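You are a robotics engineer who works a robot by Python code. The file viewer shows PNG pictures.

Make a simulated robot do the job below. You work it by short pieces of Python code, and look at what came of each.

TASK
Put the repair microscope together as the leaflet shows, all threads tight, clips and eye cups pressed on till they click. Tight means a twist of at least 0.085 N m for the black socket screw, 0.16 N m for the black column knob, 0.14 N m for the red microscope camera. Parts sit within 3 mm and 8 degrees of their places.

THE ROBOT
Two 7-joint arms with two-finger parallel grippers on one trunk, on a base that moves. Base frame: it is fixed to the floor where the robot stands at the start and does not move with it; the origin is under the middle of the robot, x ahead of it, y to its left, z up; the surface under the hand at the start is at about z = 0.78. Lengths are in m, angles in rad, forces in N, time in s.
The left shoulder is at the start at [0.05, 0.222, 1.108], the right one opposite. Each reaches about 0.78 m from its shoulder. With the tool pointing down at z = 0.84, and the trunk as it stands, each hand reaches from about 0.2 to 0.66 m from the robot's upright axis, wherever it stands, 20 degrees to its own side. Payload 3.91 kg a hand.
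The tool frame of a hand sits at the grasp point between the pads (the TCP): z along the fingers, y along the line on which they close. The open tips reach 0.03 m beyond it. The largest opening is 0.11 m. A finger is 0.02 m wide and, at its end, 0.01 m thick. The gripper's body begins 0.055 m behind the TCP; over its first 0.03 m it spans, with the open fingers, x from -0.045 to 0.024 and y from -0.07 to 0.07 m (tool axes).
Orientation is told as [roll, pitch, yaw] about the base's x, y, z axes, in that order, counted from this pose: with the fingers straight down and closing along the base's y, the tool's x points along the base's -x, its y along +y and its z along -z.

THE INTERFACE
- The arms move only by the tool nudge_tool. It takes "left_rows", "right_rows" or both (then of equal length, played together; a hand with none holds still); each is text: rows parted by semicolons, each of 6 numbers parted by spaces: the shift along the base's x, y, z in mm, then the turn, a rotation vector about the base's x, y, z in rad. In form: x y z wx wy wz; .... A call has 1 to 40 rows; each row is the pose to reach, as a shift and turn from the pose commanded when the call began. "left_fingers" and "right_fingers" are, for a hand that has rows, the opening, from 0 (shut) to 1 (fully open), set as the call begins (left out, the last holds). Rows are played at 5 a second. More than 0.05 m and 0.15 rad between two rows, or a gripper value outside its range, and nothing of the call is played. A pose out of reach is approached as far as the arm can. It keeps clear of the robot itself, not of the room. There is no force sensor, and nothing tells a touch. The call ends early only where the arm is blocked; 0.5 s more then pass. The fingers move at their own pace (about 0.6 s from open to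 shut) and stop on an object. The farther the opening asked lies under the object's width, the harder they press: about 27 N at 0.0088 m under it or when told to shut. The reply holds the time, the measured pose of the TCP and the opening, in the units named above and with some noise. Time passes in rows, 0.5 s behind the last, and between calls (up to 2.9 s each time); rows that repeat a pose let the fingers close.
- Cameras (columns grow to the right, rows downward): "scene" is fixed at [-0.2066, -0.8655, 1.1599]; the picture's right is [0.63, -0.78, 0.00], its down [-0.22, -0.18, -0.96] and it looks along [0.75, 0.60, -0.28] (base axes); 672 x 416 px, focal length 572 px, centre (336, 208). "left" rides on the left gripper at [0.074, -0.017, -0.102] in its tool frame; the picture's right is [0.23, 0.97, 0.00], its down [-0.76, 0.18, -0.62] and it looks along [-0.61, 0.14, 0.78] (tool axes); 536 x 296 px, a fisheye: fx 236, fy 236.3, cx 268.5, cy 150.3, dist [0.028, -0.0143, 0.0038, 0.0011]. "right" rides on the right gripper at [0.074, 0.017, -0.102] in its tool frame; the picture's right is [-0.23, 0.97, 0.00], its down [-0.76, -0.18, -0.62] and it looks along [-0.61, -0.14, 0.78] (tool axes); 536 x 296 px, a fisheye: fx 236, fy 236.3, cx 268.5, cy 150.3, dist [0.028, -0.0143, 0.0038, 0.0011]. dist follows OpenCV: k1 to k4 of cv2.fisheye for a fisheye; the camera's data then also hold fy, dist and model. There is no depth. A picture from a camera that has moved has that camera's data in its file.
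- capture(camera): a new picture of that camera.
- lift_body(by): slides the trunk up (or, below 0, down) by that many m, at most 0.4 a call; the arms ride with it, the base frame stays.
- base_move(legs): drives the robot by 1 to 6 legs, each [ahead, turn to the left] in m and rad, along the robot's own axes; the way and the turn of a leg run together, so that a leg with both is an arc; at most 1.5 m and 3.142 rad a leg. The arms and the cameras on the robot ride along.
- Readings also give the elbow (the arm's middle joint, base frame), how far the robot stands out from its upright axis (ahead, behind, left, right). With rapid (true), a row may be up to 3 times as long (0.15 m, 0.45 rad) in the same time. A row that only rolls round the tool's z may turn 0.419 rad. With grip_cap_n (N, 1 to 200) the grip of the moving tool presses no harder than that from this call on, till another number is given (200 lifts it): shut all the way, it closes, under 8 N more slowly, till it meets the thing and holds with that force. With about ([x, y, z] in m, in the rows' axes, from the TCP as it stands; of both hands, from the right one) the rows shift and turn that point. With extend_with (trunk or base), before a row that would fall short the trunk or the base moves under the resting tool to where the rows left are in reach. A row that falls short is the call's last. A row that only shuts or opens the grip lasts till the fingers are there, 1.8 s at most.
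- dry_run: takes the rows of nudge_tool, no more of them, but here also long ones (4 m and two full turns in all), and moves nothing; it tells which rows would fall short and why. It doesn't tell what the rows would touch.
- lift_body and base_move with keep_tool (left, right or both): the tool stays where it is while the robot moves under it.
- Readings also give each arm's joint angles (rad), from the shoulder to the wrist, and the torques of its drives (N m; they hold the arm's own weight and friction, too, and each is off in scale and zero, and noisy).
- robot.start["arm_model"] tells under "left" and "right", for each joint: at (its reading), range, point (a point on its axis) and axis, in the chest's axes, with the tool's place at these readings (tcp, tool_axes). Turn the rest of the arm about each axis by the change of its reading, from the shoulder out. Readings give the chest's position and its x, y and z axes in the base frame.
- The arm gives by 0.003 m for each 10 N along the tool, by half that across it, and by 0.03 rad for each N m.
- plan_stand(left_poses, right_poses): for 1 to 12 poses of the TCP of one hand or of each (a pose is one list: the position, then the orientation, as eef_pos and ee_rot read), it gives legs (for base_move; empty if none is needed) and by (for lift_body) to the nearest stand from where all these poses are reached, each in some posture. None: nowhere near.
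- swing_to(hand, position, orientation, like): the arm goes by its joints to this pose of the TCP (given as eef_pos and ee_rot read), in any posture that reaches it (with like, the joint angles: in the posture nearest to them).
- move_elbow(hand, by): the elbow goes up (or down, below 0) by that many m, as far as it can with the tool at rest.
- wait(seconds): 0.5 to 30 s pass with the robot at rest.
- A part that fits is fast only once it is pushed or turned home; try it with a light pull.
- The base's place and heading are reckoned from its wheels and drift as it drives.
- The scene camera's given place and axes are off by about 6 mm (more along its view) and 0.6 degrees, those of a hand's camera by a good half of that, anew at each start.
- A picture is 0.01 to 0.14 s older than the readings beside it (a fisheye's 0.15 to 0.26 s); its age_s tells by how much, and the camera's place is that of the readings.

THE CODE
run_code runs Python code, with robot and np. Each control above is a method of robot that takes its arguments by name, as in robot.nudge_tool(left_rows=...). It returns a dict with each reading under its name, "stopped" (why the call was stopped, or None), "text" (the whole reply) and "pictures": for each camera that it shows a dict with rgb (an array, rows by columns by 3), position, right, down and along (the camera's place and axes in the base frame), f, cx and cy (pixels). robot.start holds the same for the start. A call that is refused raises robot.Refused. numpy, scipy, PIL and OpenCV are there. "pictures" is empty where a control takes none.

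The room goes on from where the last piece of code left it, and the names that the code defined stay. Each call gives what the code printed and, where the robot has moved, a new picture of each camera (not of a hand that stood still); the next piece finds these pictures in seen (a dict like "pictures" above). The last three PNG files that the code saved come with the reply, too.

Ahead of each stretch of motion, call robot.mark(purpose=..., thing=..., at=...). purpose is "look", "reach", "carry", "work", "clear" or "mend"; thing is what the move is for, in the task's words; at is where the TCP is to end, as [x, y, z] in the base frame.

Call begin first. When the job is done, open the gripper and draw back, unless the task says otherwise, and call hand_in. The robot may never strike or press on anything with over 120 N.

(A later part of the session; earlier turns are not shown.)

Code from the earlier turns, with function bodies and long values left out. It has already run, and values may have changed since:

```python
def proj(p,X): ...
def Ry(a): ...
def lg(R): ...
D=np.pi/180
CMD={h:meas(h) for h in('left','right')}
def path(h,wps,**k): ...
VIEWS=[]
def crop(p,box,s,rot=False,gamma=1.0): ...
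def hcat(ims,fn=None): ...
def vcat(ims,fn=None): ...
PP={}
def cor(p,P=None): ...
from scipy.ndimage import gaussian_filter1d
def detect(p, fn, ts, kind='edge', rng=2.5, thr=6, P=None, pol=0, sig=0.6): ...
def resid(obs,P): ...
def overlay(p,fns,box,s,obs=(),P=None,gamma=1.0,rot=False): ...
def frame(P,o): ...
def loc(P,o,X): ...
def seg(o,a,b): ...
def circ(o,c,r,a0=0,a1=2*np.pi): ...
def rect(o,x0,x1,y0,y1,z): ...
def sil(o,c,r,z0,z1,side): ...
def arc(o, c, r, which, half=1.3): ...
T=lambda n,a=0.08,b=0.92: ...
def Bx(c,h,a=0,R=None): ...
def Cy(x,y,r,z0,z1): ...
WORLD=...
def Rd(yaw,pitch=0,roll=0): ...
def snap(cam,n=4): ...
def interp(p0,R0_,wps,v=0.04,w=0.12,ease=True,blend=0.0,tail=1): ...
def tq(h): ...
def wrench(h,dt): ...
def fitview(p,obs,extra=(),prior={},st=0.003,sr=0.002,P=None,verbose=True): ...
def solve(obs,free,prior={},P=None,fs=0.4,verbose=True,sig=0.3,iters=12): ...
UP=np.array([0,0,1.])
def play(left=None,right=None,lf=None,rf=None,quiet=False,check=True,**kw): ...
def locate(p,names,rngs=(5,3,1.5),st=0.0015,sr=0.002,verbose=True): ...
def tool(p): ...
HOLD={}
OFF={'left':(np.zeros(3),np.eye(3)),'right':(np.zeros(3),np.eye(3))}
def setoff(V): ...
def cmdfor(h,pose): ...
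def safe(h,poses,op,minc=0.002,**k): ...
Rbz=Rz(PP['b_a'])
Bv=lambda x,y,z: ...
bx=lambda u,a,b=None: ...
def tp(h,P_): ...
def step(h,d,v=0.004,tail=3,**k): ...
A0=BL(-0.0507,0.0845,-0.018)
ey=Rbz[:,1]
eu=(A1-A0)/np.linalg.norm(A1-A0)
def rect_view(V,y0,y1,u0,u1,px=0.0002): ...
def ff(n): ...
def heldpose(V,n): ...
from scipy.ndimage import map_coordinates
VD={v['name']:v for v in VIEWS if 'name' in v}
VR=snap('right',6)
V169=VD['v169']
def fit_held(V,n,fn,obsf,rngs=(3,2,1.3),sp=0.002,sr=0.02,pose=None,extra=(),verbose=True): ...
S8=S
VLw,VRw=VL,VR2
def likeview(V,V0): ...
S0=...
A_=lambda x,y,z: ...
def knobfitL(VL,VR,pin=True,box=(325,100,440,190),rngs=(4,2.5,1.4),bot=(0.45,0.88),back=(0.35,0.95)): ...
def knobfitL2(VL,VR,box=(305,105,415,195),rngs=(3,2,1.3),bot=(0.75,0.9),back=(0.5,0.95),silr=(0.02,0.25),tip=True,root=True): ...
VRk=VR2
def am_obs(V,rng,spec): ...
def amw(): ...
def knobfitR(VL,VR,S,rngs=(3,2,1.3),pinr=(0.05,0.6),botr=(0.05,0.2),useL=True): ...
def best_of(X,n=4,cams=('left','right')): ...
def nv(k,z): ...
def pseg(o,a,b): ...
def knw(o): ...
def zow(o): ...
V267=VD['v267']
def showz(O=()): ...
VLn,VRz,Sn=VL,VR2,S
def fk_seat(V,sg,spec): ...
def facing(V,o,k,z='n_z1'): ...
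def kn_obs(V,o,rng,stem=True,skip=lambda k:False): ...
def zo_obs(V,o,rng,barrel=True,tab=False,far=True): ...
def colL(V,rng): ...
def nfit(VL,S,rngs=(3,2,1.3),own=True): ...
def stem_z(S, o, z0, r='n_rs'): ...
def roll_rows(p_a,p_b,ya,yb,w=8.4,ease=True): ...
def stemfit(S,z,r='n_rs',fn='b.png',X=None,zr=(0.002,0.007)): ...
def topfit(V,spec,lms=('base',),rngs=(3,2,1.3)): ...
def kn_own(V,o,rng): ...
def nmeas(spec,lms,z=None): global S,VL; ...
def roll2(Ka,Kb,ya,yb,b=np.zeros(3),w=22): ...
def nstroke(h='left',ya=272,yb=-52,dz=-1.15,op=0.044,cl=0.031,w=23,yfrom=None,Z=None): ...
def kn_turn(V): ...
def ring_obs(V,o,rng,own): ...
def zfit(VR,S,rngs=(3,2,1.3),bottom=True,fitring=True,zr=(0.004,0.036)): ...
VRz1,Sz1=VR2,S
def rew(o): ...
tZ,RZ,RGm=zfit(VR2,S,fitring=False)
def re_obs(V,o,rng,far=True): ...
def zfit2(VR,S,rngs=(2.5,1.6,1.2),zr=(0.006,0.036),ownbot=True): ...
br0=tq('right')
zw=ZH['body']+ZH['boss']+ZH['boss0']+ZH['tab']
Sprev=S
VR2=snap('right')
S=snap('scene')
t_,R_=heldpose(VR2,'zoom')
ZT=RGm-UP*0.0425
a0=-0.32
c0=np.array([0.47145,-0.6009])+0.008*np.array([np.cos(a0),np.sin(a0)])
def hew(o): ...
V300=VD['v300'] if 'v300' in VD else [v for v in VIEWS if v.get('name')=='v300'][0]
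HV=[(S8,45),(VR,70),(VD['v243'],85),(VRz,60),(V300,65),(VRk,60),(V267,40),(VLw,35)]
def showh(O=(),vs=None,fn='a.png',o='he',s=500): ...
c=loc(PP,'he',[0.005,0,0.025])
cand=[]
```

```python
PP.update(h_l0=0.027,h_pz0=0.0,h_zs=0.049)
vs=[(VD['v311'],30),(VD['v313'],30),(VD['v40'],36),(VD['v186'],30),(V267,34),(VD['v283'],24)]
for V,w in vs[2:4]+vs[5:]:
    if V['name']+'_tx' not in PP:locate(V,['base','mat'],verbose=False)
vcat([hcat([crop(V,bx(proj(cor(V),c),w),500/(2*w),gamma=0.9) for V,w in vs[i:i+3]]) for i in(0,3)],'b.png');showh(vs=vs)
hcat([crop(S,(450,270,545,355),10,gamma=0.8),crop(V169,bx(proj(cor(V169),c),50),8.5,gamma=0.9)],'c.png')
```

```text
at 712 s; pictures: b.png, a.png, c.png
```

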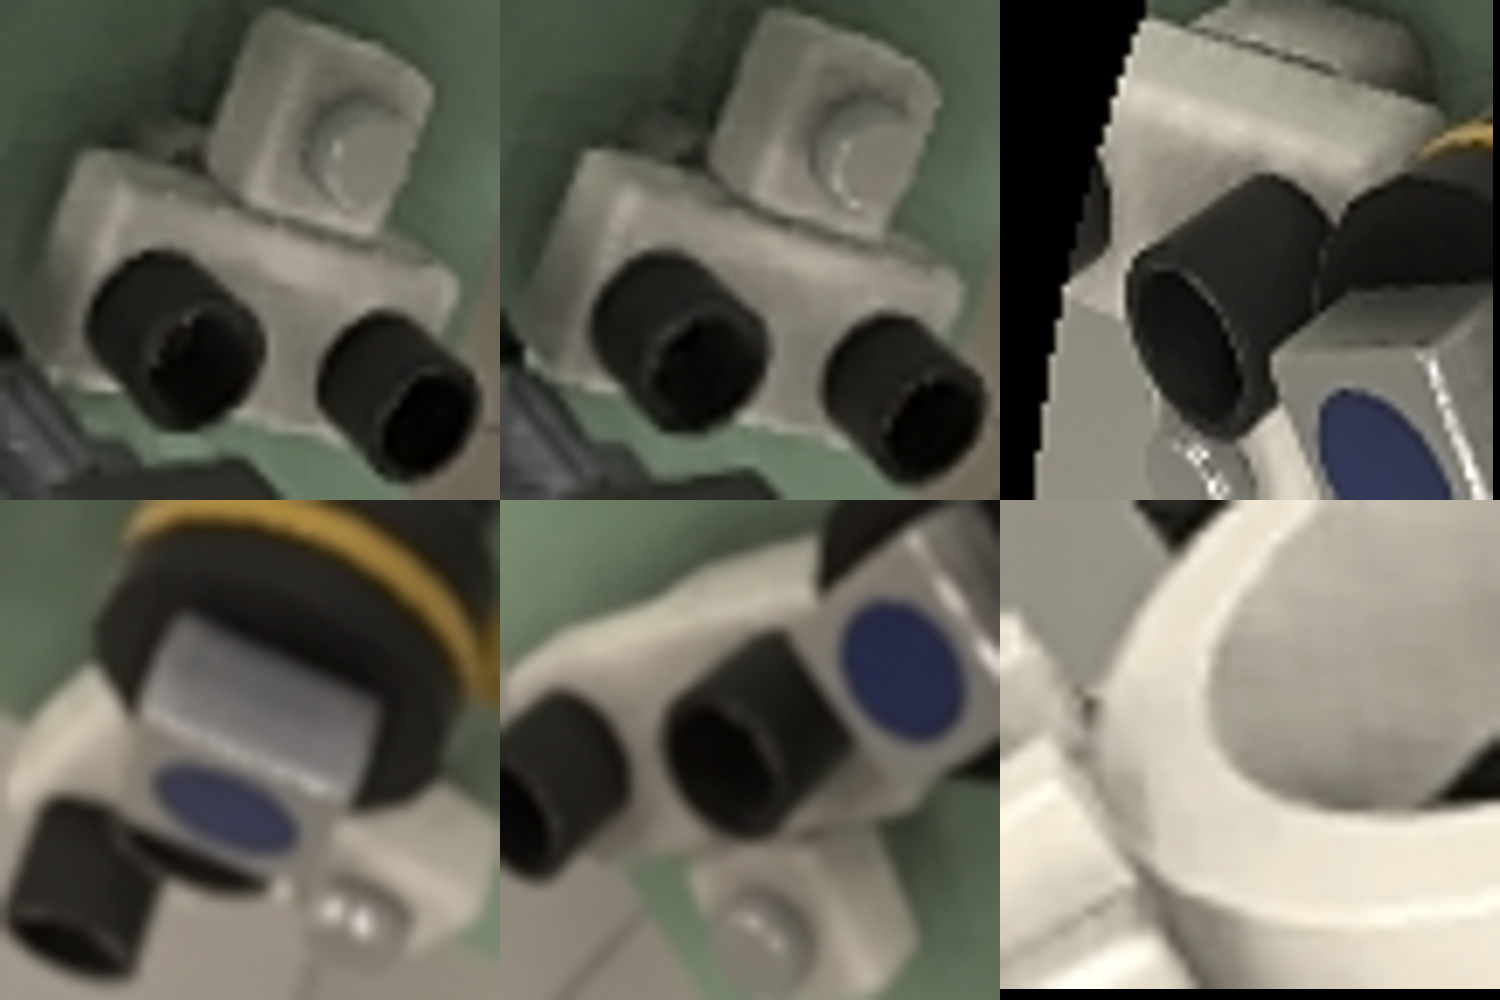

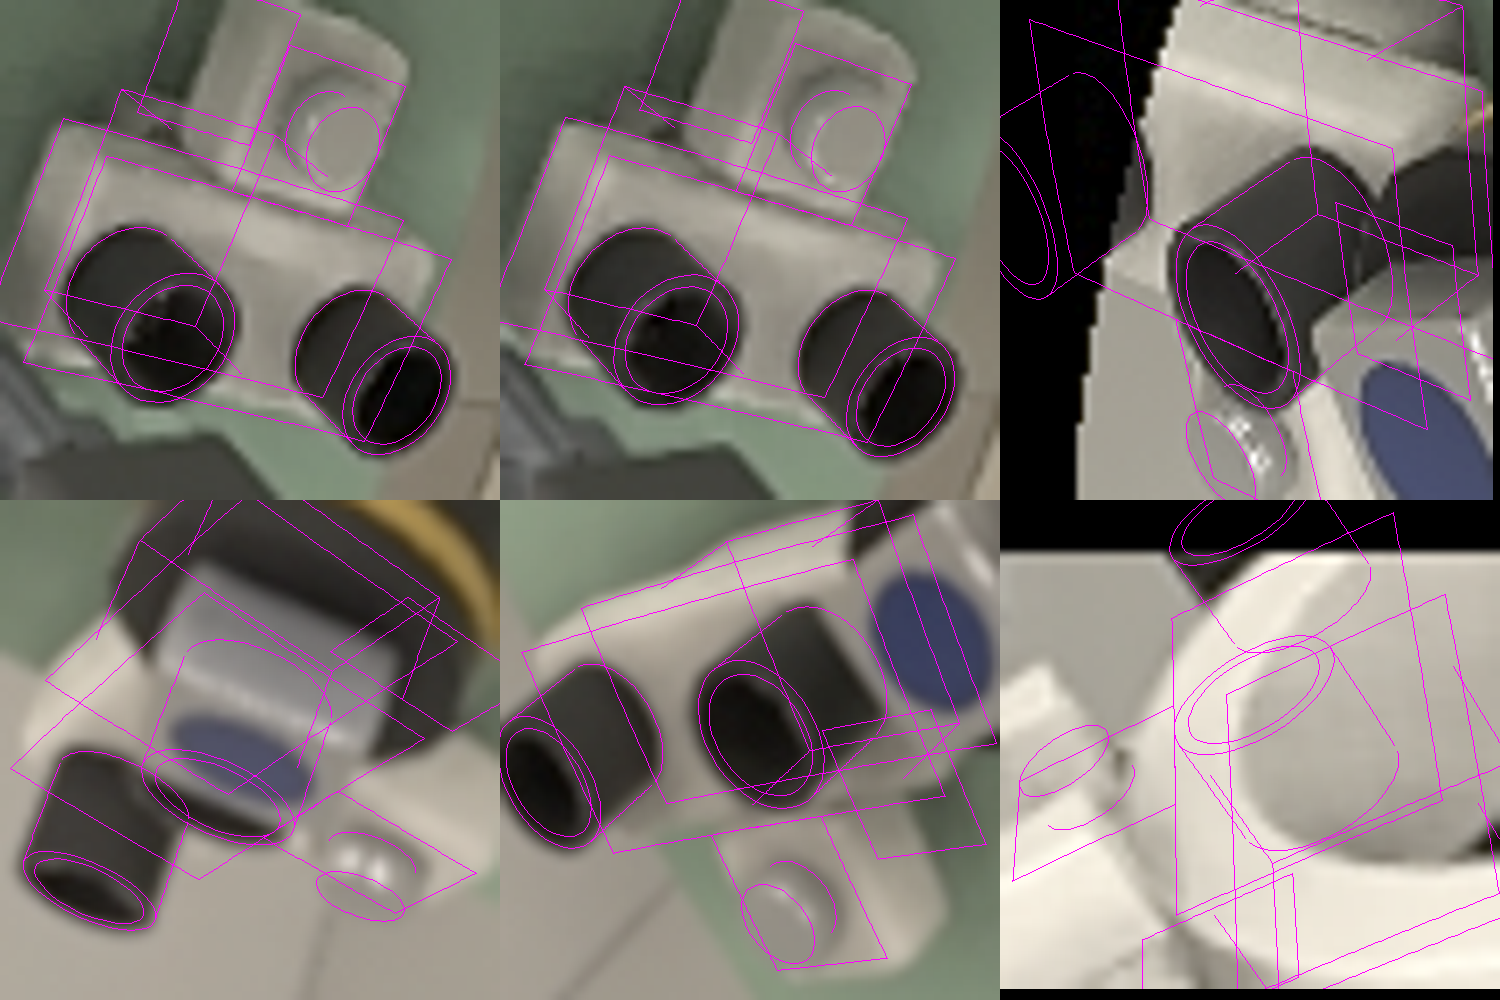

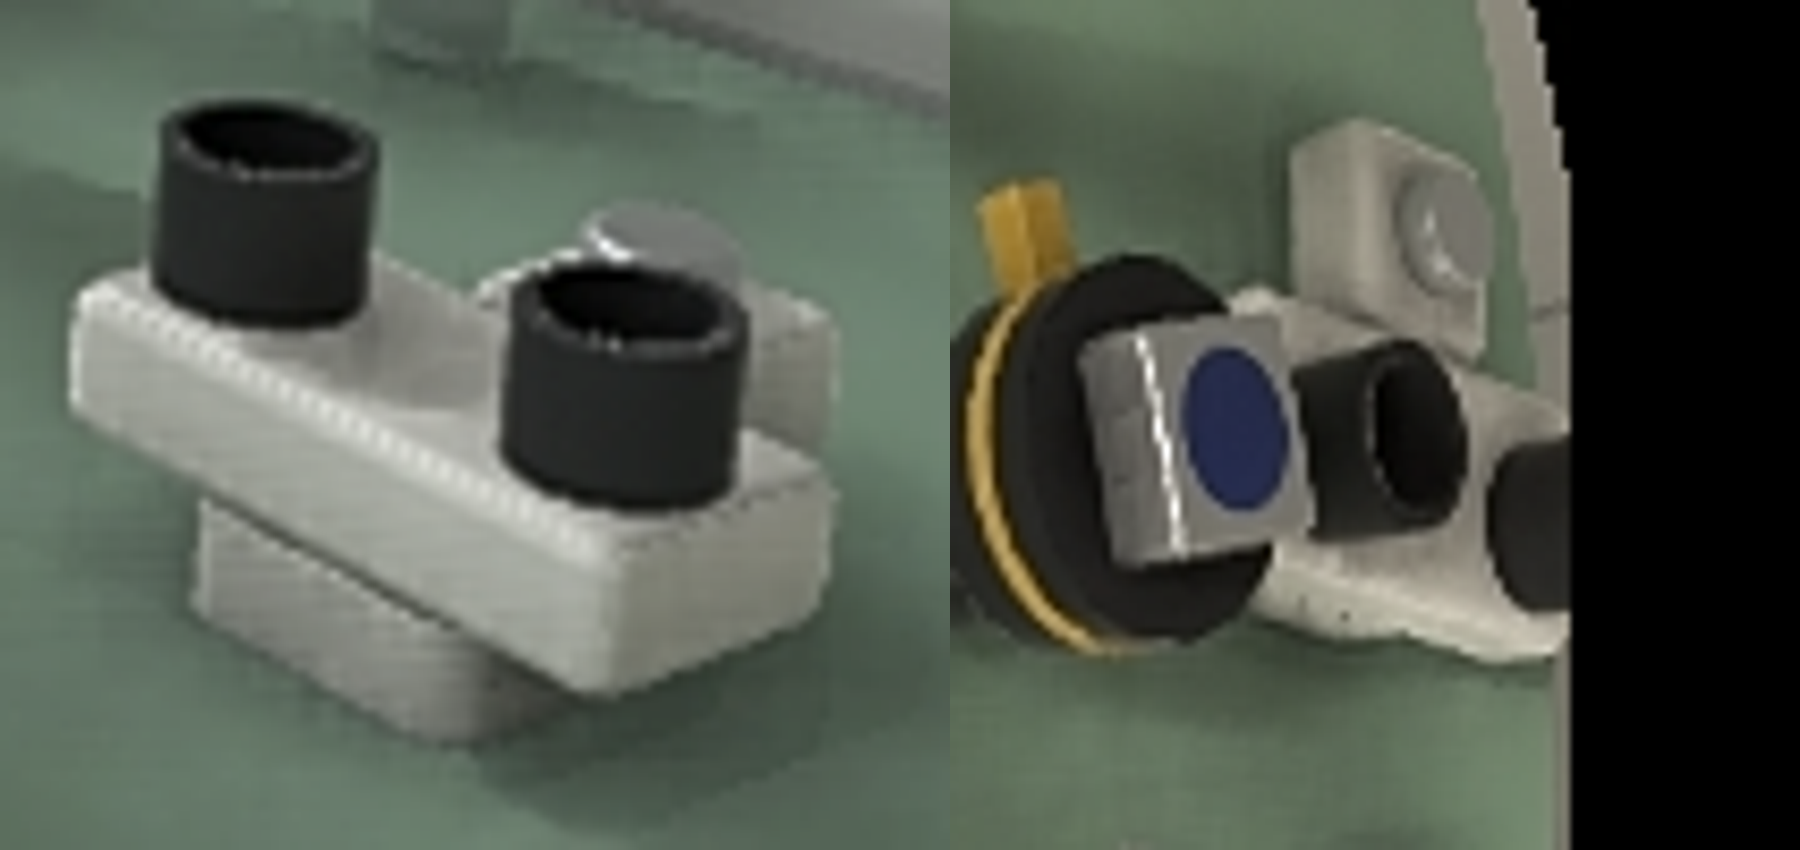

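```python
p0,R_=CMD['right'];p1=p0+UP*0.0025;p2=p1+UP*0.028
HE=loc(PP,'he',[0,0,0]);hovH=cmdfor('right',(HE+UP*0.105,Rd(PP['he_a'],0,0)))
PR=interp(p2,R_,[(p2+Bv(10,-90,0),R_),(hovH[0]+Bv(0,30,70),hovH[1]),hovH],v=0.035,blend=0.03,tail=2)
safe('right',tp('right',PR),0.11,lim=0.025)
robot.mark(purpose='clear',thing='zoom body',at=list(map(float,p2)))
play(right=[(p1,R_)]*2+interp(p1,R_,[(p2,R_)],v=0.014,tail=0),rf=0.042/0.11,quiet=True)
VRz2=snap('right')
robot.mark(purpose='reach',thing='head',at=list(map(float,hovH[0])))
play(right=PR,rf=1.0)
VRh=snap('right');Sh=snap('scene');likeview(Sh,S0)
crop(VRh,(0,0,536,296),2.4).save('b.png');crop(Sh,(300,120,450,230),7,gamma=0.8).save('c.png');crop(VRz2,(200,20,340,170),5,gamma=0.8).save('a.png')
```

```text
right 14 rows; near: finger-zoomM 12.1@2, finger-head 17.0@11 | ik err 0.0000 margin 0.35 q_end [ 1.17  1.23 -1.52  1.91  1.33 -1.3   0.92]
v342 right exact [ 0.4744 -0.3446  1.0341] rpy [-0.32 -0.43 -8.68] err mm [-0.29 -0.55 -1.06] deg [-0.17 -0.36  0.3 ] open 0.0415
right pos [ 0.4803 -0.6031  0.8845] rpy(deg) [  0.   -0.1 -18.2] open 0.1097 err mm [ 0.3  0.8 -0.8] deg [-0.02 -0.05  0.17] q [ 1.16  1.22 -1.51  1.9   1.33 -1.31  0.91]
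v343 right exact [ 0.4804 -0.6027  0.8841] rpy [  0.11   0.03 -18.14] err mm [ 0.36  1.2  -1.17] deg [ 0.12 -0.01  0.19] open 0.1097
at 717 s; pictures: scene, right, b.png, c.png, a.png
```

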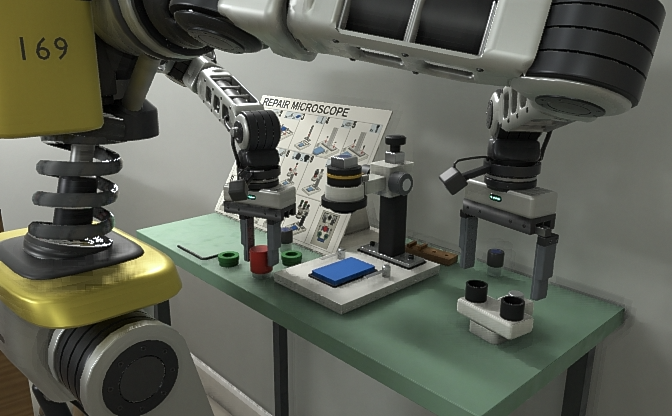

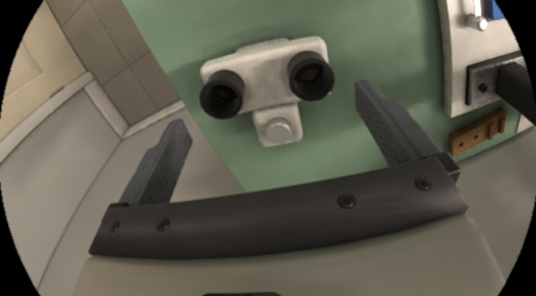

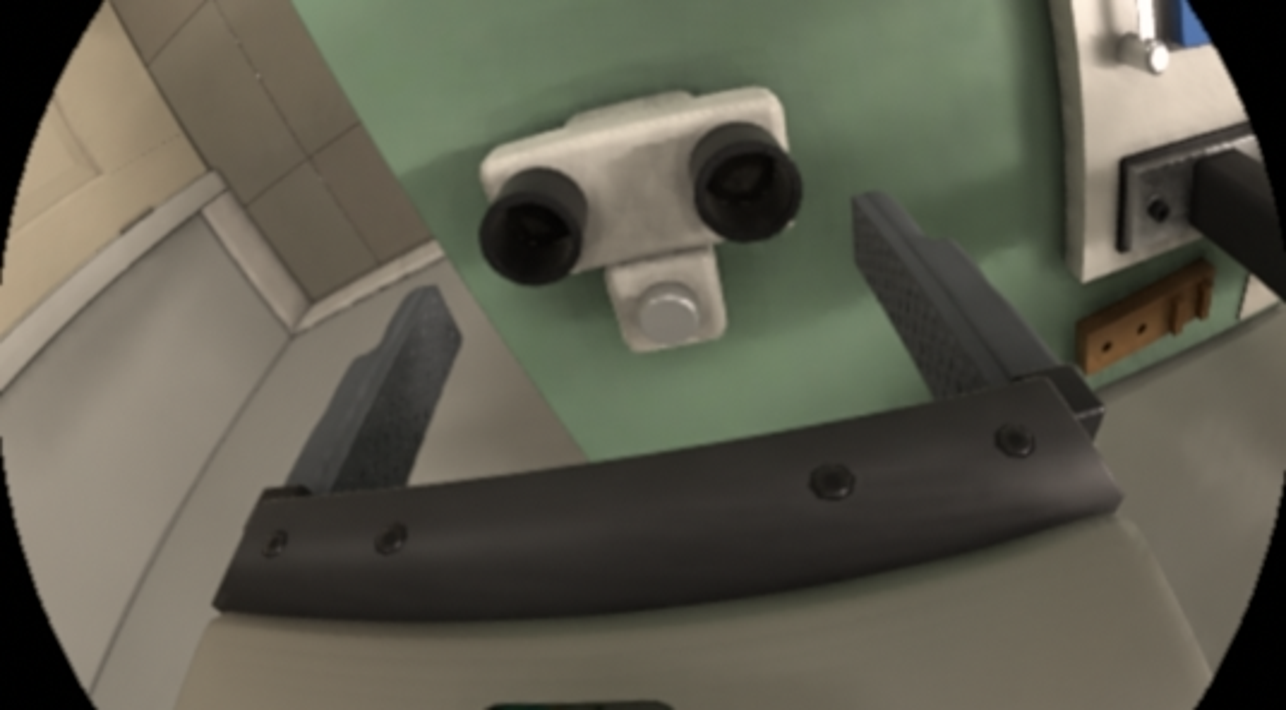

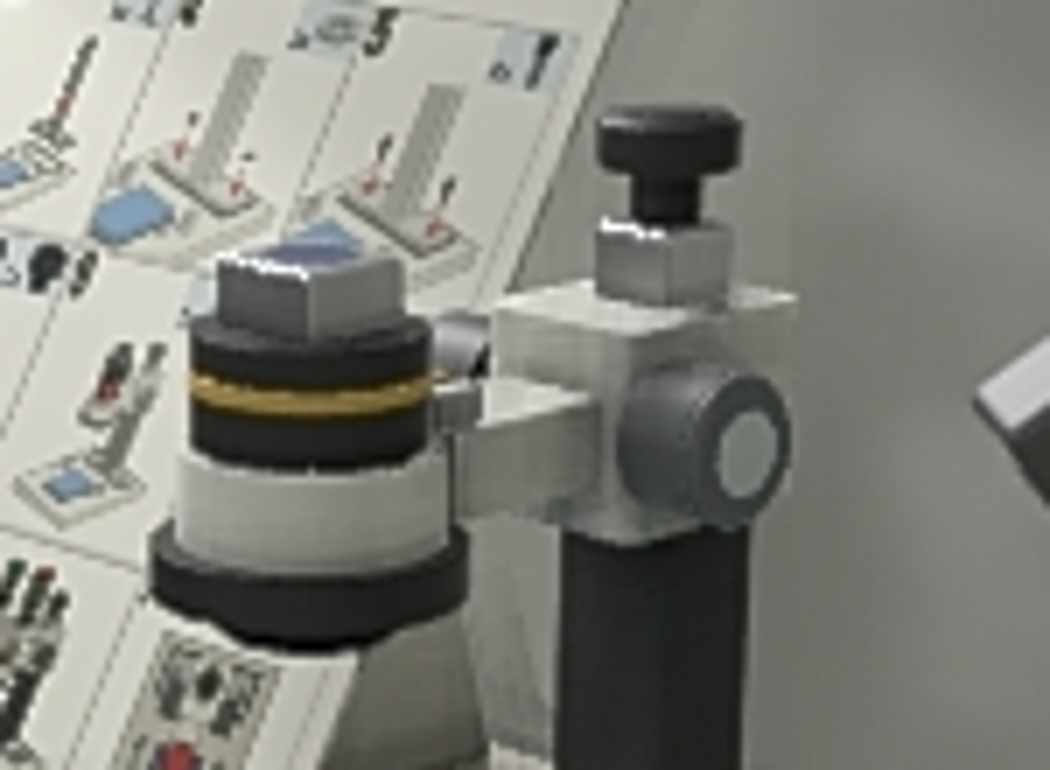

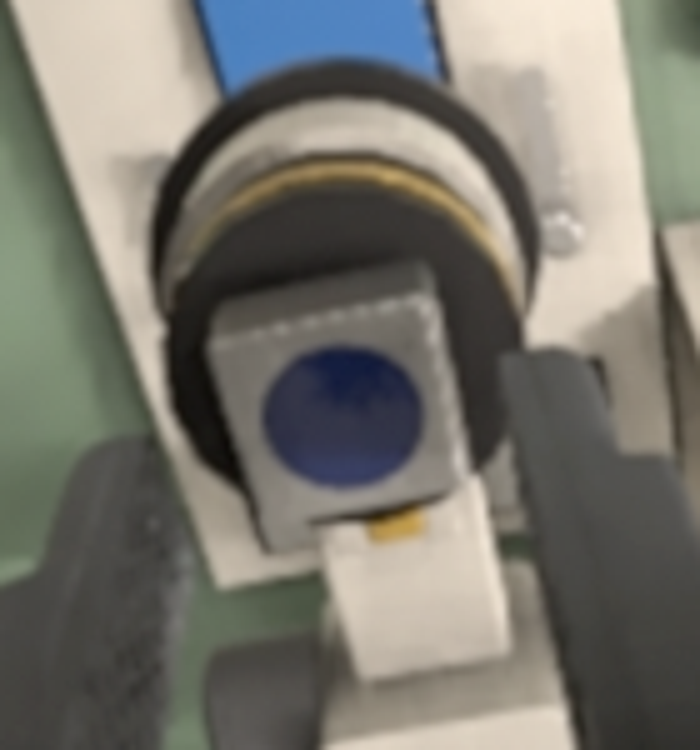

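```python
locate(VRh,['base','holder']);V243=VD['v243'];V311=VD['v311'];S9=Sprev
PP.update(h_l0=0.027,h_lw=0.025,h_l1=0.023,h_lr=0.007,h_z0=0.020,h_pz0=0.022,h_pz1=0.043,h_zs=0.050,h_u1=0.015,h_p1=0.051,h_rs=0.0095,h_xs=0.034)
def lsil(o,sx,sy,side,z0=0.001,z1=0.012): return sil(o,('h_l1-h_lr' if sx>0 else '-h_l0+h_lr','h_lw-h_lr' if sy>0 else '-h_lw+h_lr',0),'h_lr',z0,z1,side)
def he_obs(V,o,rng,tubes=(0,1),low=True,stub=True,up=True):
    HW=hew(o);O=[];e=lambda f,n,a=0.08,b=0.92,thr=3:O.append(detect(V,f,T(n,a,b),'edge',rng,thr))
    for i in tubes:
        y=('-h_yt','h_yt')[i];e(HW['tubeB'][i],12);e(HW['tubeS'][2*i],5,thr=5);e(HW['tubeS'][2*i+1],5,thr=5);e(arc(o,('-h_xt',y,'h_zt'),'h_ro','far',1.2),12,thr=6)
    if low:e(HW['loB'][3],8,0.25,0.75)
    if up:e(HW['upB'][3],5,0.08,0.2);e(HW['upB'][3],5,0.8,0.92)
    return O
HV=[(S9,45),(VR,70),(V243,85),(VRz,60),(VRh,75),(V311,30)];pr={}
for V in(VR,V243,VRz,V300,VRh,V311):
    for a in'xyz':pr[V['name']+'_t'+a]=(PP[V['name']+'_t'+a],0.0005)
sv={k:PP[k] for k in pr}
for rng in(3,2,1.3):
    O=sum([he_obs(V,'he',rng) for V in(VR,V243,VRz,V300,VRh,S9)],[])+he_obs(V311,'he',rng,low=False,up=False);HW=hew('he')
    O+=[detect(S9,HW['upB'][3],T(10,0.1,0.9),'edge',rng,3),detect(S9,HW['upB'][0],T(6,0.2,0.8),'edge',rng,3),detect(S9,HW['loB'][0],T(4,0.2,0.4),'edge',rng,2),detect(S9,lsil('he',-1,1,-1),T(5),'edge',rng,3),detect(S9,lsil('he',-1,1,1),T(5),'edge',rng,3)][:3]
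    O+=[detect(V,HW['upB'][2],T(6,0.25,0.75),'edge',rng,3) for V in(VRz,V311)]+[detect(V,HW['upB'][0],T(5,0.1,0.35),'edge',rng,3) for V in(VR,)]
    O+=[detect(S9,circ('he',('-h_xt',y,'h_zt'),'h_ri'),T(16,0,0.94),'edge',min(rng,1.3),1.5) for y in('-h_yt','h_yt')]+[detect(V243,circ('he',('-h_xt',y,'h_zt'),'h_ri'),T(16,0,0.94),'edge',min(rng,1.5),1) for y in('-h_yt','h_yt')]
    solve(O,['he_x','he_y','he_a','h_yt','h_ro','h_ri','h_zt','h_z1','h_z0','h_u0','h_uw','h_l0','h_lw']+list(pr),pr,verbose=['he','h_'] if rng<1.5 else False)
showh(O)
```

```text
n 67 mad px 0.23 v343_tx=-0.6(0.5) v343_rx=-2.2(1.6) v343_ty=-1.1(0.5) v343_ry=-0.3(1.6) v343_tz=-0.4(0.7) v343_rz=0.2(1.4)
n 670 mad px 0.19 he_x=478.3(0.2) he_y=-603.7(0.1) he_a=-318.3(0.6) h_yt=31.0(0.0) h_ro=14.6(0.0) h_ri=11.4(0.1) h_zt=61.4(0.1) h_z1=39.4(0.1) h_z0=19.1(0.2) h_u0=27.5(0.1) h_uw=48.0(0.1) h_l0=27.3(0.1) h_lw=27.6(0.4)
at 717 s; pictures: a.png
```

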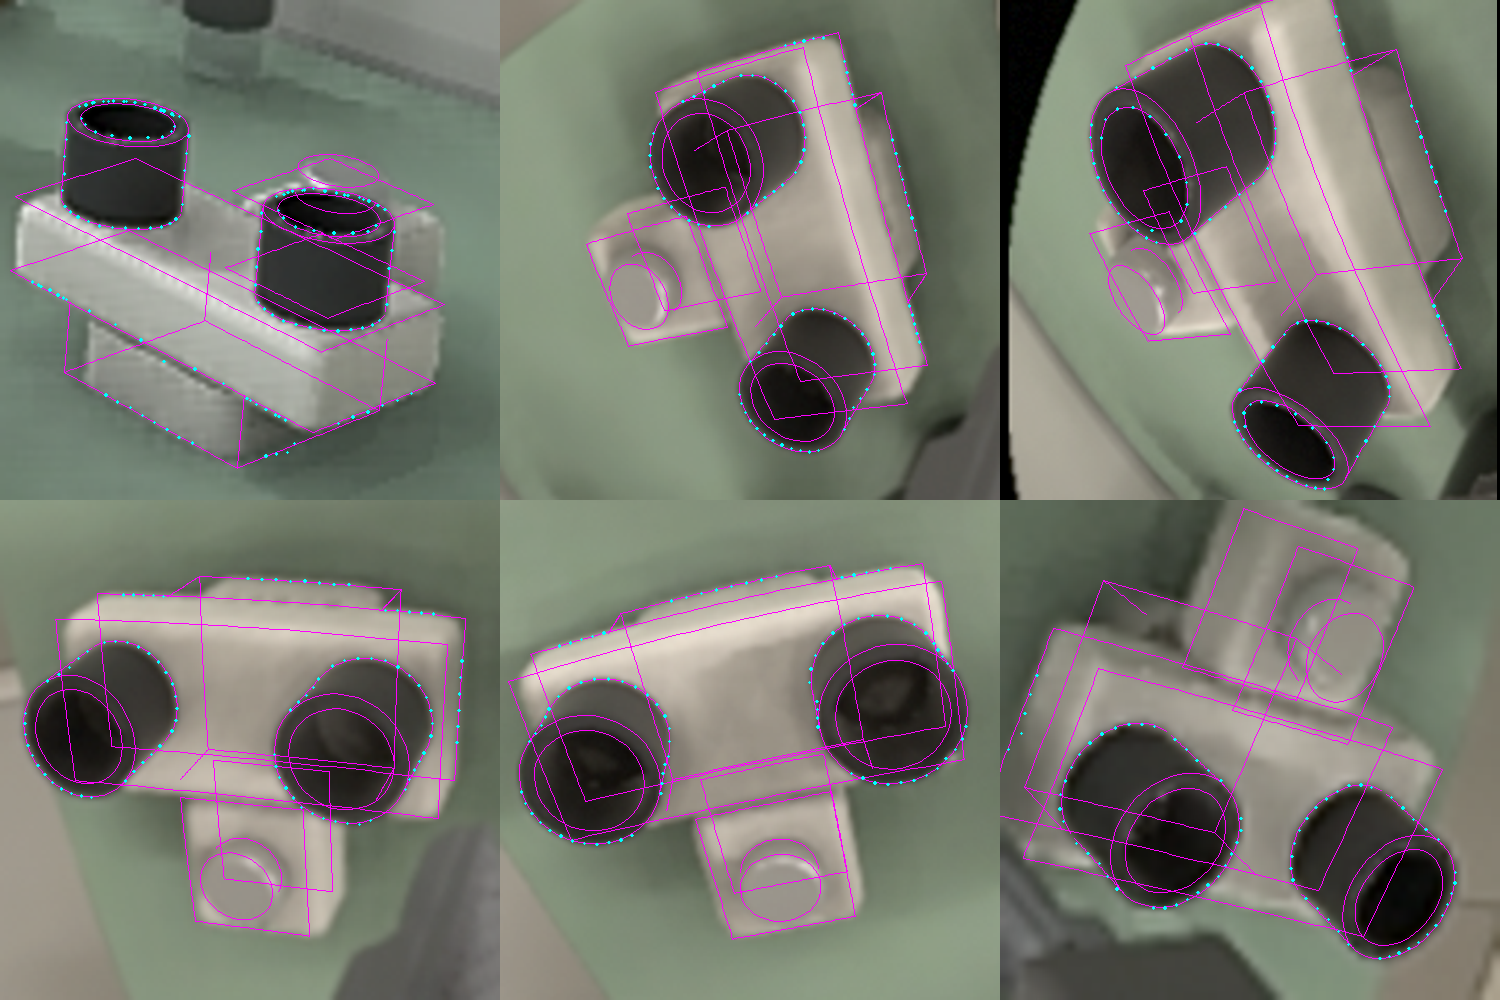

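```python
PP.update(sv);X=A0+0.045*ey+0.045*eu;o_=[]
for V in VIEWS:
    if V['cam']!='left' or 'name' not in V:continue
    q=cor(V);uv=proj(q,np.array([X,X+0.01*ey,X+0.01*eu]))
    if (X-q['position'])@q['along']<=0 or not(30<uv[0,0]<506 and 25<uv[0,1]<175):continue
    o_.append((round(float(np.linalg.norm(uv[2]-uv[0])),1),round(float(np.linalg.norm(uv[1]-uv[0])),1),V['name'],np.round(uv[0]).tolist()))
o_.sort(reverse=True);print(o_[:14])
names=[];
for a in o_:
    if all(np.linalg.norm(np.array(a[3])-np.array(b[3]))>15 for b in names):names.append(a)
print(names[:5]);hcat([rect_view(VD[a[2]],0.015,0.075,0.005,0.09,0.00018) for a in names[:5]],'a.png')
```

```text
[(16.0, 11.4, 'v88', [406.0, 139.0]), (16.0, 11.4, 'v87', [406.0, 138.0]), (15.8, 11.4, 'v85', [405.0, 128.0]), (11.8, 11.5, 'v155', [235.0, 108.0]), (11.8, 11.5, 'v153', [235.0, 108.0]), (11.8, 11.5, 'v151', [235.0, 108.0]), (11.8, 10.1, 'v29', [344.0, 170.0]), (11.7, 11.3, 'v149', [234.0, 108.0]), (11.7, 8.8, 'v240', [445.0, 55.0]), (11.7, 8.7, 'v237', [447.0, 56.0]), (11.6, 8.7, 'v235', [446.0, 54.0]), (11.5, 9.9, 'v27', [341.0, 161.0]), (11.3, 9.4, 'v93', [370.0, 115.0]), (11.2, 9.4, 'v89', [370.0, 115.0])]
[(16.0, 11.4, 'v88', [406.0, 139.0]), (11.8, 11.5, 'v155', [235.0, 108.0]), (11.8, 10.1, 'v29', [344.0, 170.0]), (11.7, 8.8, 'v240', [445.0, 55.0]), (11.3, 9.4, 'v93', [370.0, 115.0])]
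at 717 s; pictures: a.png
```

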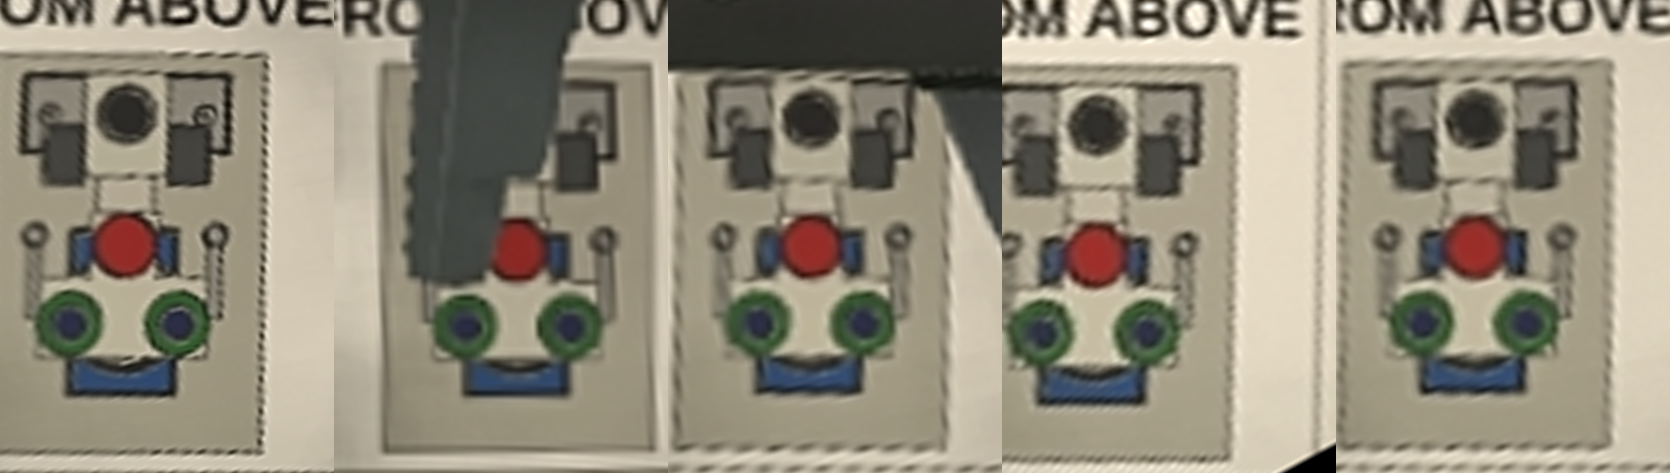

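```python
import cv2
from scipy.optimize import least_squares
def circfit(im,c,r,rng=5,arcs=None,ch=None):
    g=im.astype(float);pts=[];c=np.array(c,float)
    for it in range(3):
        pts=[]
        for a in (np.linspace(0,2*np.pi,48,endpoint=False) if arcs is None else arcs):
            s=np.arange(r-rng,r+rng,0.25);P_=c+s[:,None]*[np.cos(a),np.sin(a)];pr=np.stack([map_coordinates(g[...,k],[P_[:,1],P_[:,0]],order=1) for k in range(3)],1)
            gr=np.linalg.norm(np.gradient(gaussian_filter1d(pr,4,axis=0),axis=0),axis=1) if ch is None else np.abs(np.gradient(gaussian_filter1d(pr@ch,4)));pts.append(P_[gr.argmax()])
        pts=np.array(pts);s=least_squares(lambda p:np.linalg.norm(pts-p[:2],axis=1)-p[2],[*c,r],loss='soft_l1',f_scale=0.5).x;c,r=s[:2],s[2]
    return s
for nm,off in(('v88',0),('v29',668),('v93',1336)):
    im=np.array(rect_view(VD[nm],0.005,0.085,0.005,0.09,0.00009));f=im.astype(float)
    def blob(m):
        n,l,st,ce=cv2.connectedComponentsWithStats(m.astype(np.uint8));return [ce[i] for i in np.argsort(-st[1:,4])+1]
    red=blob((f[...,0]-f[...,1]>60))[0];rr=circfit(im,red,62,8,ch=np.array([1,-1,0]))
    kn=circfit(im,red+[4,-258],60,10);cups=[circfit(im,red+[sx*107,157],62,9,ch=np.array([-1,1,0])) for sx in(-1,1)];posts=[circfit(im,red+[sx*178,-18],22,9) for sx in(-1,1)]
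    col=f[:,int(red[0])-12:int(red[0])+12].mean(1);b=col[:,2]-col[:,0];ys=np.where(b>(b.max()+np.median(b))/2)[0];lum=col.mean(1)
    y_m=ys.max();seg_=lum[y_m:y_m+30];yf=y_m+seg_.argmin()+np.argmax(seg_[seg_.argmin():]>(seg_.min()+seg_[-1])/2)
    ycup=(cups[0][1]+cups[1][1])/2;yp=(posts[0][1]+posts[1][1])/2
    sc=(yf-kn[1])/162.3;print(nm,'scale %.3f'%sc,'posts %.1f red %.1f cups %.1f'%((yp-kn[1])/sc,(rr[1]-kn[1])/sc,(ycup-kn[1])/sc),'spacing %.1f'%((ycup-rr[1])/sc),'light front %.1f'%((ys.min()-kn[1])/sc if 0 else 0),np.round([rr[2],kn[2],cups[0][2]]/sc,1))
# the port's stub on the real head
for rng in(2,1.3):
    O=[detect(V,arc('he',('h_xs',0,'h_pz1'),'h_rs','near',1.3),T(10),'edge',rng,1.5) for V in(VRh,VR,VRz,V311,VRk,V169)]+[detect(V,arc('he',('h_xs',0,'h_zs'),'h_rs','far',1.2),T(10),'edge',rng,1.5) for V in(VRh,S9,VRk,V311,V169)]+[detect(V,sil('he',('h_xs',0,0),'h_rs',0.044,0.049,s),T(3),'edge',rng,1.5) for V in(VRk,V311,VR) for s in(1,-1)]
    solve(O,['h_xs','h_rs','h_zs','h_pz1'],verbose=rng<1.5)
HW=hew('he');c=loc(PP,'he',[0.035,0,0.046]);hcat([overlay(V,HW['stub']+HW['poT'],bx(proj(cor(V),c),w),300/(2*w),O,gamma=1.3) for V,w in((VRh,22),(VRk,30),(V311,14),(S9,16),(V169,18))],'a.png')
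```

```text
v88 scale 3.483 posts 70.2 red 75.3 cups 119.9 spacing 44.7 light front 0.0 [16.2 17.7 18.3]
v29 scale 3.407 posts 69.1 red 74.8 cups 119.1 spacing 44.3 light front 0.0 [16.2 17.4 18.4]
v93 scale 3.396 posts 69.6 red 75.1 cups 120.0 spacing 45.0 light front 0.0 [16.1 18.  18.9]
n 98 mad px 0.38 h_xs=35.9(0.1) h_rs=9.4(0.1) h_zs=48.8(0.1) h_pz1=37.8(0.2)
at 717 s; pictures: a.png
```

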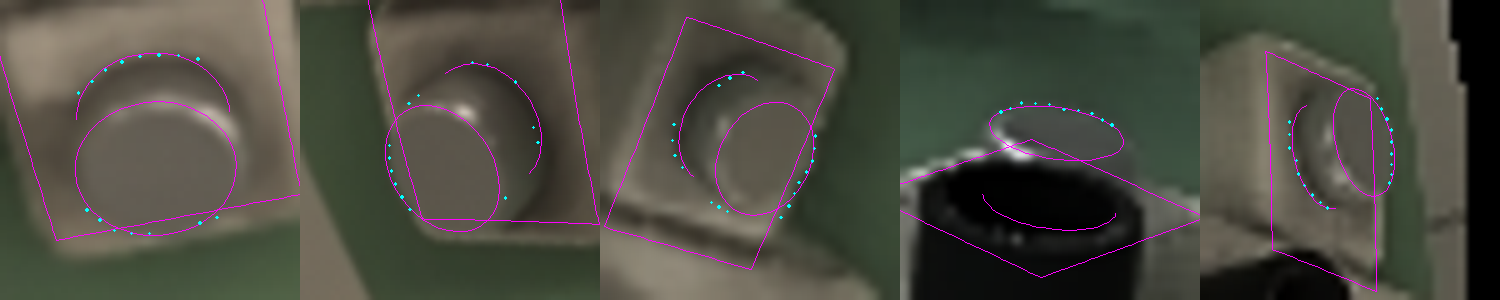

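```python
t_,R_=frame(PP,'he');t_=t_+R_@[-0.003,0,0];PP.update(he_x=t_[0],he_y=t_[1],h_xt=0.005,h_u0=PP['h_u0']-0.003,h_l0=PP['h_l0']-0.003,h_l1=0.0243,h_lw=0.0245,h_u1=0.018,h_p1=0.056,h_xs=0.0396,h_rs=0.0097,h_zs=0.0493,h_pz1=0.0394)
HE,RHe=frame(PP,'he')
for rng in(2,1.3):O=he_obs(VRh,'he',rng);fitview(VRh,O,st=0.0015,sr=0.002,verbose=rng<1.5)
setoff(VRh);print(OFF['right'][0]*1000)
pkH=cmdfor('right',(HE+RHe@[0.002,0,0.0475],Rd(PP['he_a'],0,0)))
PR=path('right',[(pkH[0]+UP*0.03,pkH[1]),pkH],v=0.018,blend=0.008,tail=2);safe('right',tp('right',PR),0.11,skip=('head',))
robot.mark(purpose='reach',thing='head',at=list(map(float,pkH[0])))
play(right=PR)
VR2=snap('right');likeview(VR2,VRh)
for rng in(4,2.5,1.3):O=he_obs(VR2,'he',rng);fitview(VR2,O,st=0.0015,sr=0.002,verbose=rng<1.5)
t_,R_=tool(VR2);print((t_-HE)@RHe*1000,lg(R_@Rd(PP['he_a'],0,0).T)/D);showh(O,vs=[(VR2,130)],s=1000)
```

```text
n 85 mad px 0.20 v343_tx=-0.4(0.3) v343_rx=-1.1(1.7) v343_ty=-2.0(0.3) v343_ry=0.3(1.5) v343_tz=-0.8(0.2) v343_rz=0.2(1.1)
[-0.0738 -0.9373 -1.9946]
right 8 rows; near:  | ik err 0.0000 margin 0.63 q_end [ 0.93  1.16 -1.41  1.8   1.21 -1.22  0.89]
right pos [ 0.4765 -0.6008  0.8315] rpy(deg) [  0.   -0.1 -18.2] open 0.1097 err mm [-1.   1.7  2. ] deg [ 0.04 -0.04  0.28] q [ 1.05  1.17 -1.55  1.82  1.25 -1.18  0.92]
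v345 right exact [ 0.4768 -0.6013  0.8301] rpy [  0.11   0.06 -18.13] err mm [-0.71  1.16  0.6 ] deg [0.18 0.04 0.31] open 0.1097
n 78 mad px 0.19 v345_tx=-0.7(0.2) v345_rx=-0.5(1.5) v345_ty=-2.2(0.2) v345_ry=0.8(1.5) v345_tz=-1.0(0.1) v345_rz=-0.6(1.1)
[ 0.7257 -0.5666 49.0376] [0.0919 0.0679 0.0662]
at 718 s; pictures: scene, right, a.png
```

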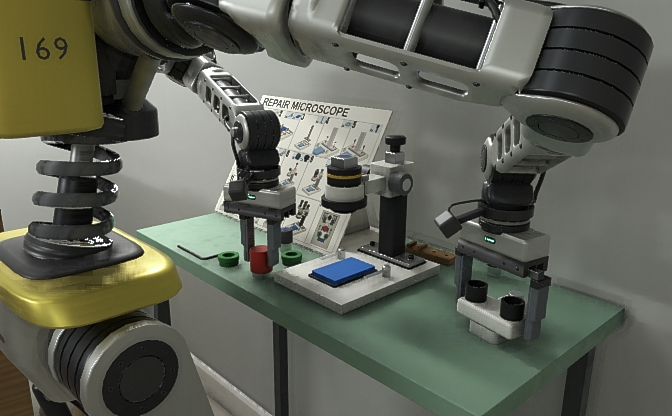

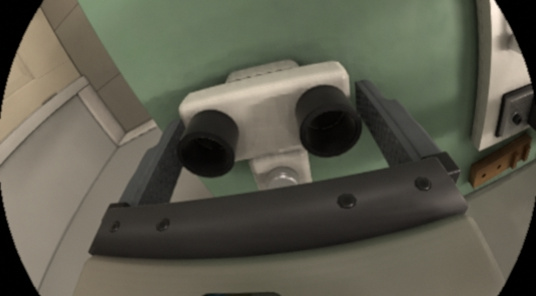

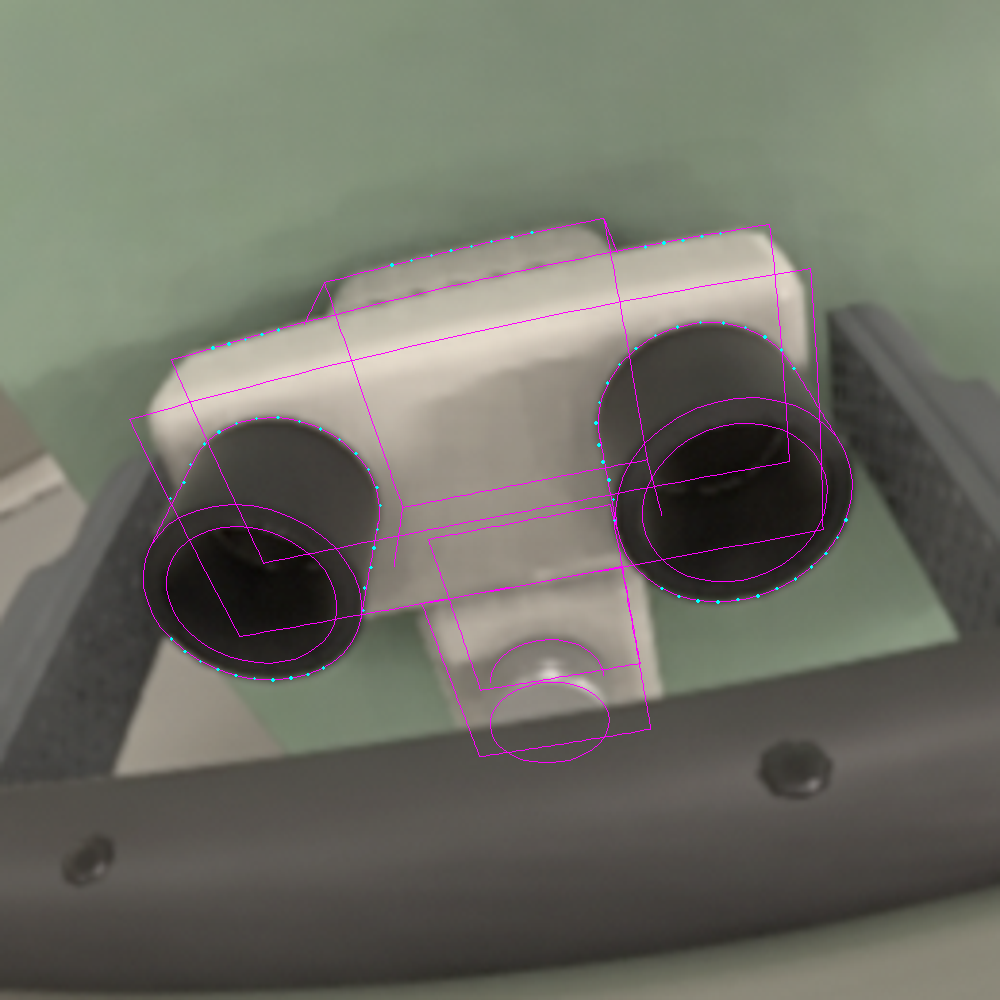

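```python
p0,R_=CMD['right'];play(right=[(p0+RHe@[0.0008,0.0005,-0.0003],R_)],rf=0,grip_cap_n=200)
VRb=snap('right');likeview(VRb,VR2)
O=fit_held(VRb,'head','hh',lambda V,o,r:he_obs(V,o,r),sp=0.002,sr=0.006,pose=(HE,RHe));print(np.round(lg(HOLD['head'][1]@Ry(np.pi).T)/D,2))
showh(O,vs=[(VRb,130)],s=700,o=ff('hh'),fn='b.png')
locate(VRz2,['base','mat','eye1'],verbose=False)
PP.update(zm_x=ZT[0],zm_y=ZT[1],zm_z=ZT[2],zm_a=PP['b_a']);PP.update(zq_x=ZT[0],zq_y=ZT[1],zq_z=ZT[2],zq_a=PP['b_a']);ZQ=zow('zq');pr={VRz2['name']+'_t'+a:(PP[VRz2['name']+'_t'+a],0.001) for a in'xyz'}
for rng in(3,2,1.3):
    O=zo_obs(VRz2,'zq',rng,barrel=False)[:5]+[detect(Sh,ZQ['boss0'][i],T(7),'edge',min(rng,1.6),3) for i in(0,3)]+[detect(Sh,ZQ['boss'][i],T(7),'edge',min(rng,1.6),3) for i in(1,2)]+[detect(Sh,sil('zq',(0,0,0),'z_r1',a,b,s),T(4),'edge',min(rng,1.6),3) for s in(1,-1) for a,b in((0.063,0.069),(0.044,0.053))]+[detect(Sh,seg('zq',(x,y,0.073),(x,y,0.083)),T(5),'edge',min(rng,1.6),3) for x,y in(('-z_b+0.0003','z_b-0.0003'),('z_b-0.0003','-z_b+0.0003'),('-z_b+0.0003','-z_b+0.0003'))]+[detect(Sh,arc('zq',(0,0,'z_h0'),'z_r1','near',1.3),T(12),'edge',min(rng,1.6),3)]
    solve(O,['zq_x','zq_y','zq_z','zq_a']+list(pr),pr,verbose=rng<1.5)
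print([round(float(np.median(r)),2) if len(r) else None for r in resid(O,PP)]);ZQ0,RZQ=frame(PP,'zq');print((ZQ0-ZT)@Rbz*1000,(PP['zq_a']-PP['b_a'])/D)
zw=ZQ['body']+ZQ['boss']+ZQ['boss0']+ZQ['lens'];hcat([overlay(VRz2,zw,(215,30,325,150),6,O,gamma=0.7),overlay(Sh,zw,(318,145,372,205),12,O,gamma=0.7)],'a.png')
```

```text
right pos [ 0.4781 -0.6018  0.83  ] rpy(deg) [ -0.1  -0.1 -18.6] open 0.0958 err mm [-0.3  0.4  0.8] deg [-0.02 -0.02 -0.12] q [ 1.05  1.16 -1.55  1.81  1.25 -1.18  0.92]
v346 right exact [ 0.4776 -0.6006  0.8298] rpy [ -0.04  -0.01 -18.58] err mm [-0.79  1.65  0.64] deg [ 0.01  0.01 -0.14] open 0.0958
n 83 mad px 0.19 hh_x=475.9(0.1) hh_y=-602.3(0.1) hh_z=780.0(0.1) hh_u=2.0(2.5) hh_v=-3.5(1.9) hh_w=-0.9(1.6)
head in tool mm [ 1.05  0.33 48.83]
[-0.2  -0.22 -0.32]
n 111 mad px 0.37 zq_x=475.0(0.7) zq_y=-344.4(0.6) zq_z=905.1(0.2) zq_a=-155.1(6.4) v342_tx=1.1(0.7) v342_ty=-0.6(0.6) v342_tz=-3.6(0.4)
[-0.03, 0.16, 0.2, 0.46, -0.25, 0.1, 0.56, -0.56, -0.28, 0.71, 0.04, -0.35, -0.25, 0.28, -0.0, -0.01, -0.2]
[ 0.0716  0.1607 -0.7473] -0.4305970219785545
at 719 s; pictures: scene, right, b.png, a.png
```

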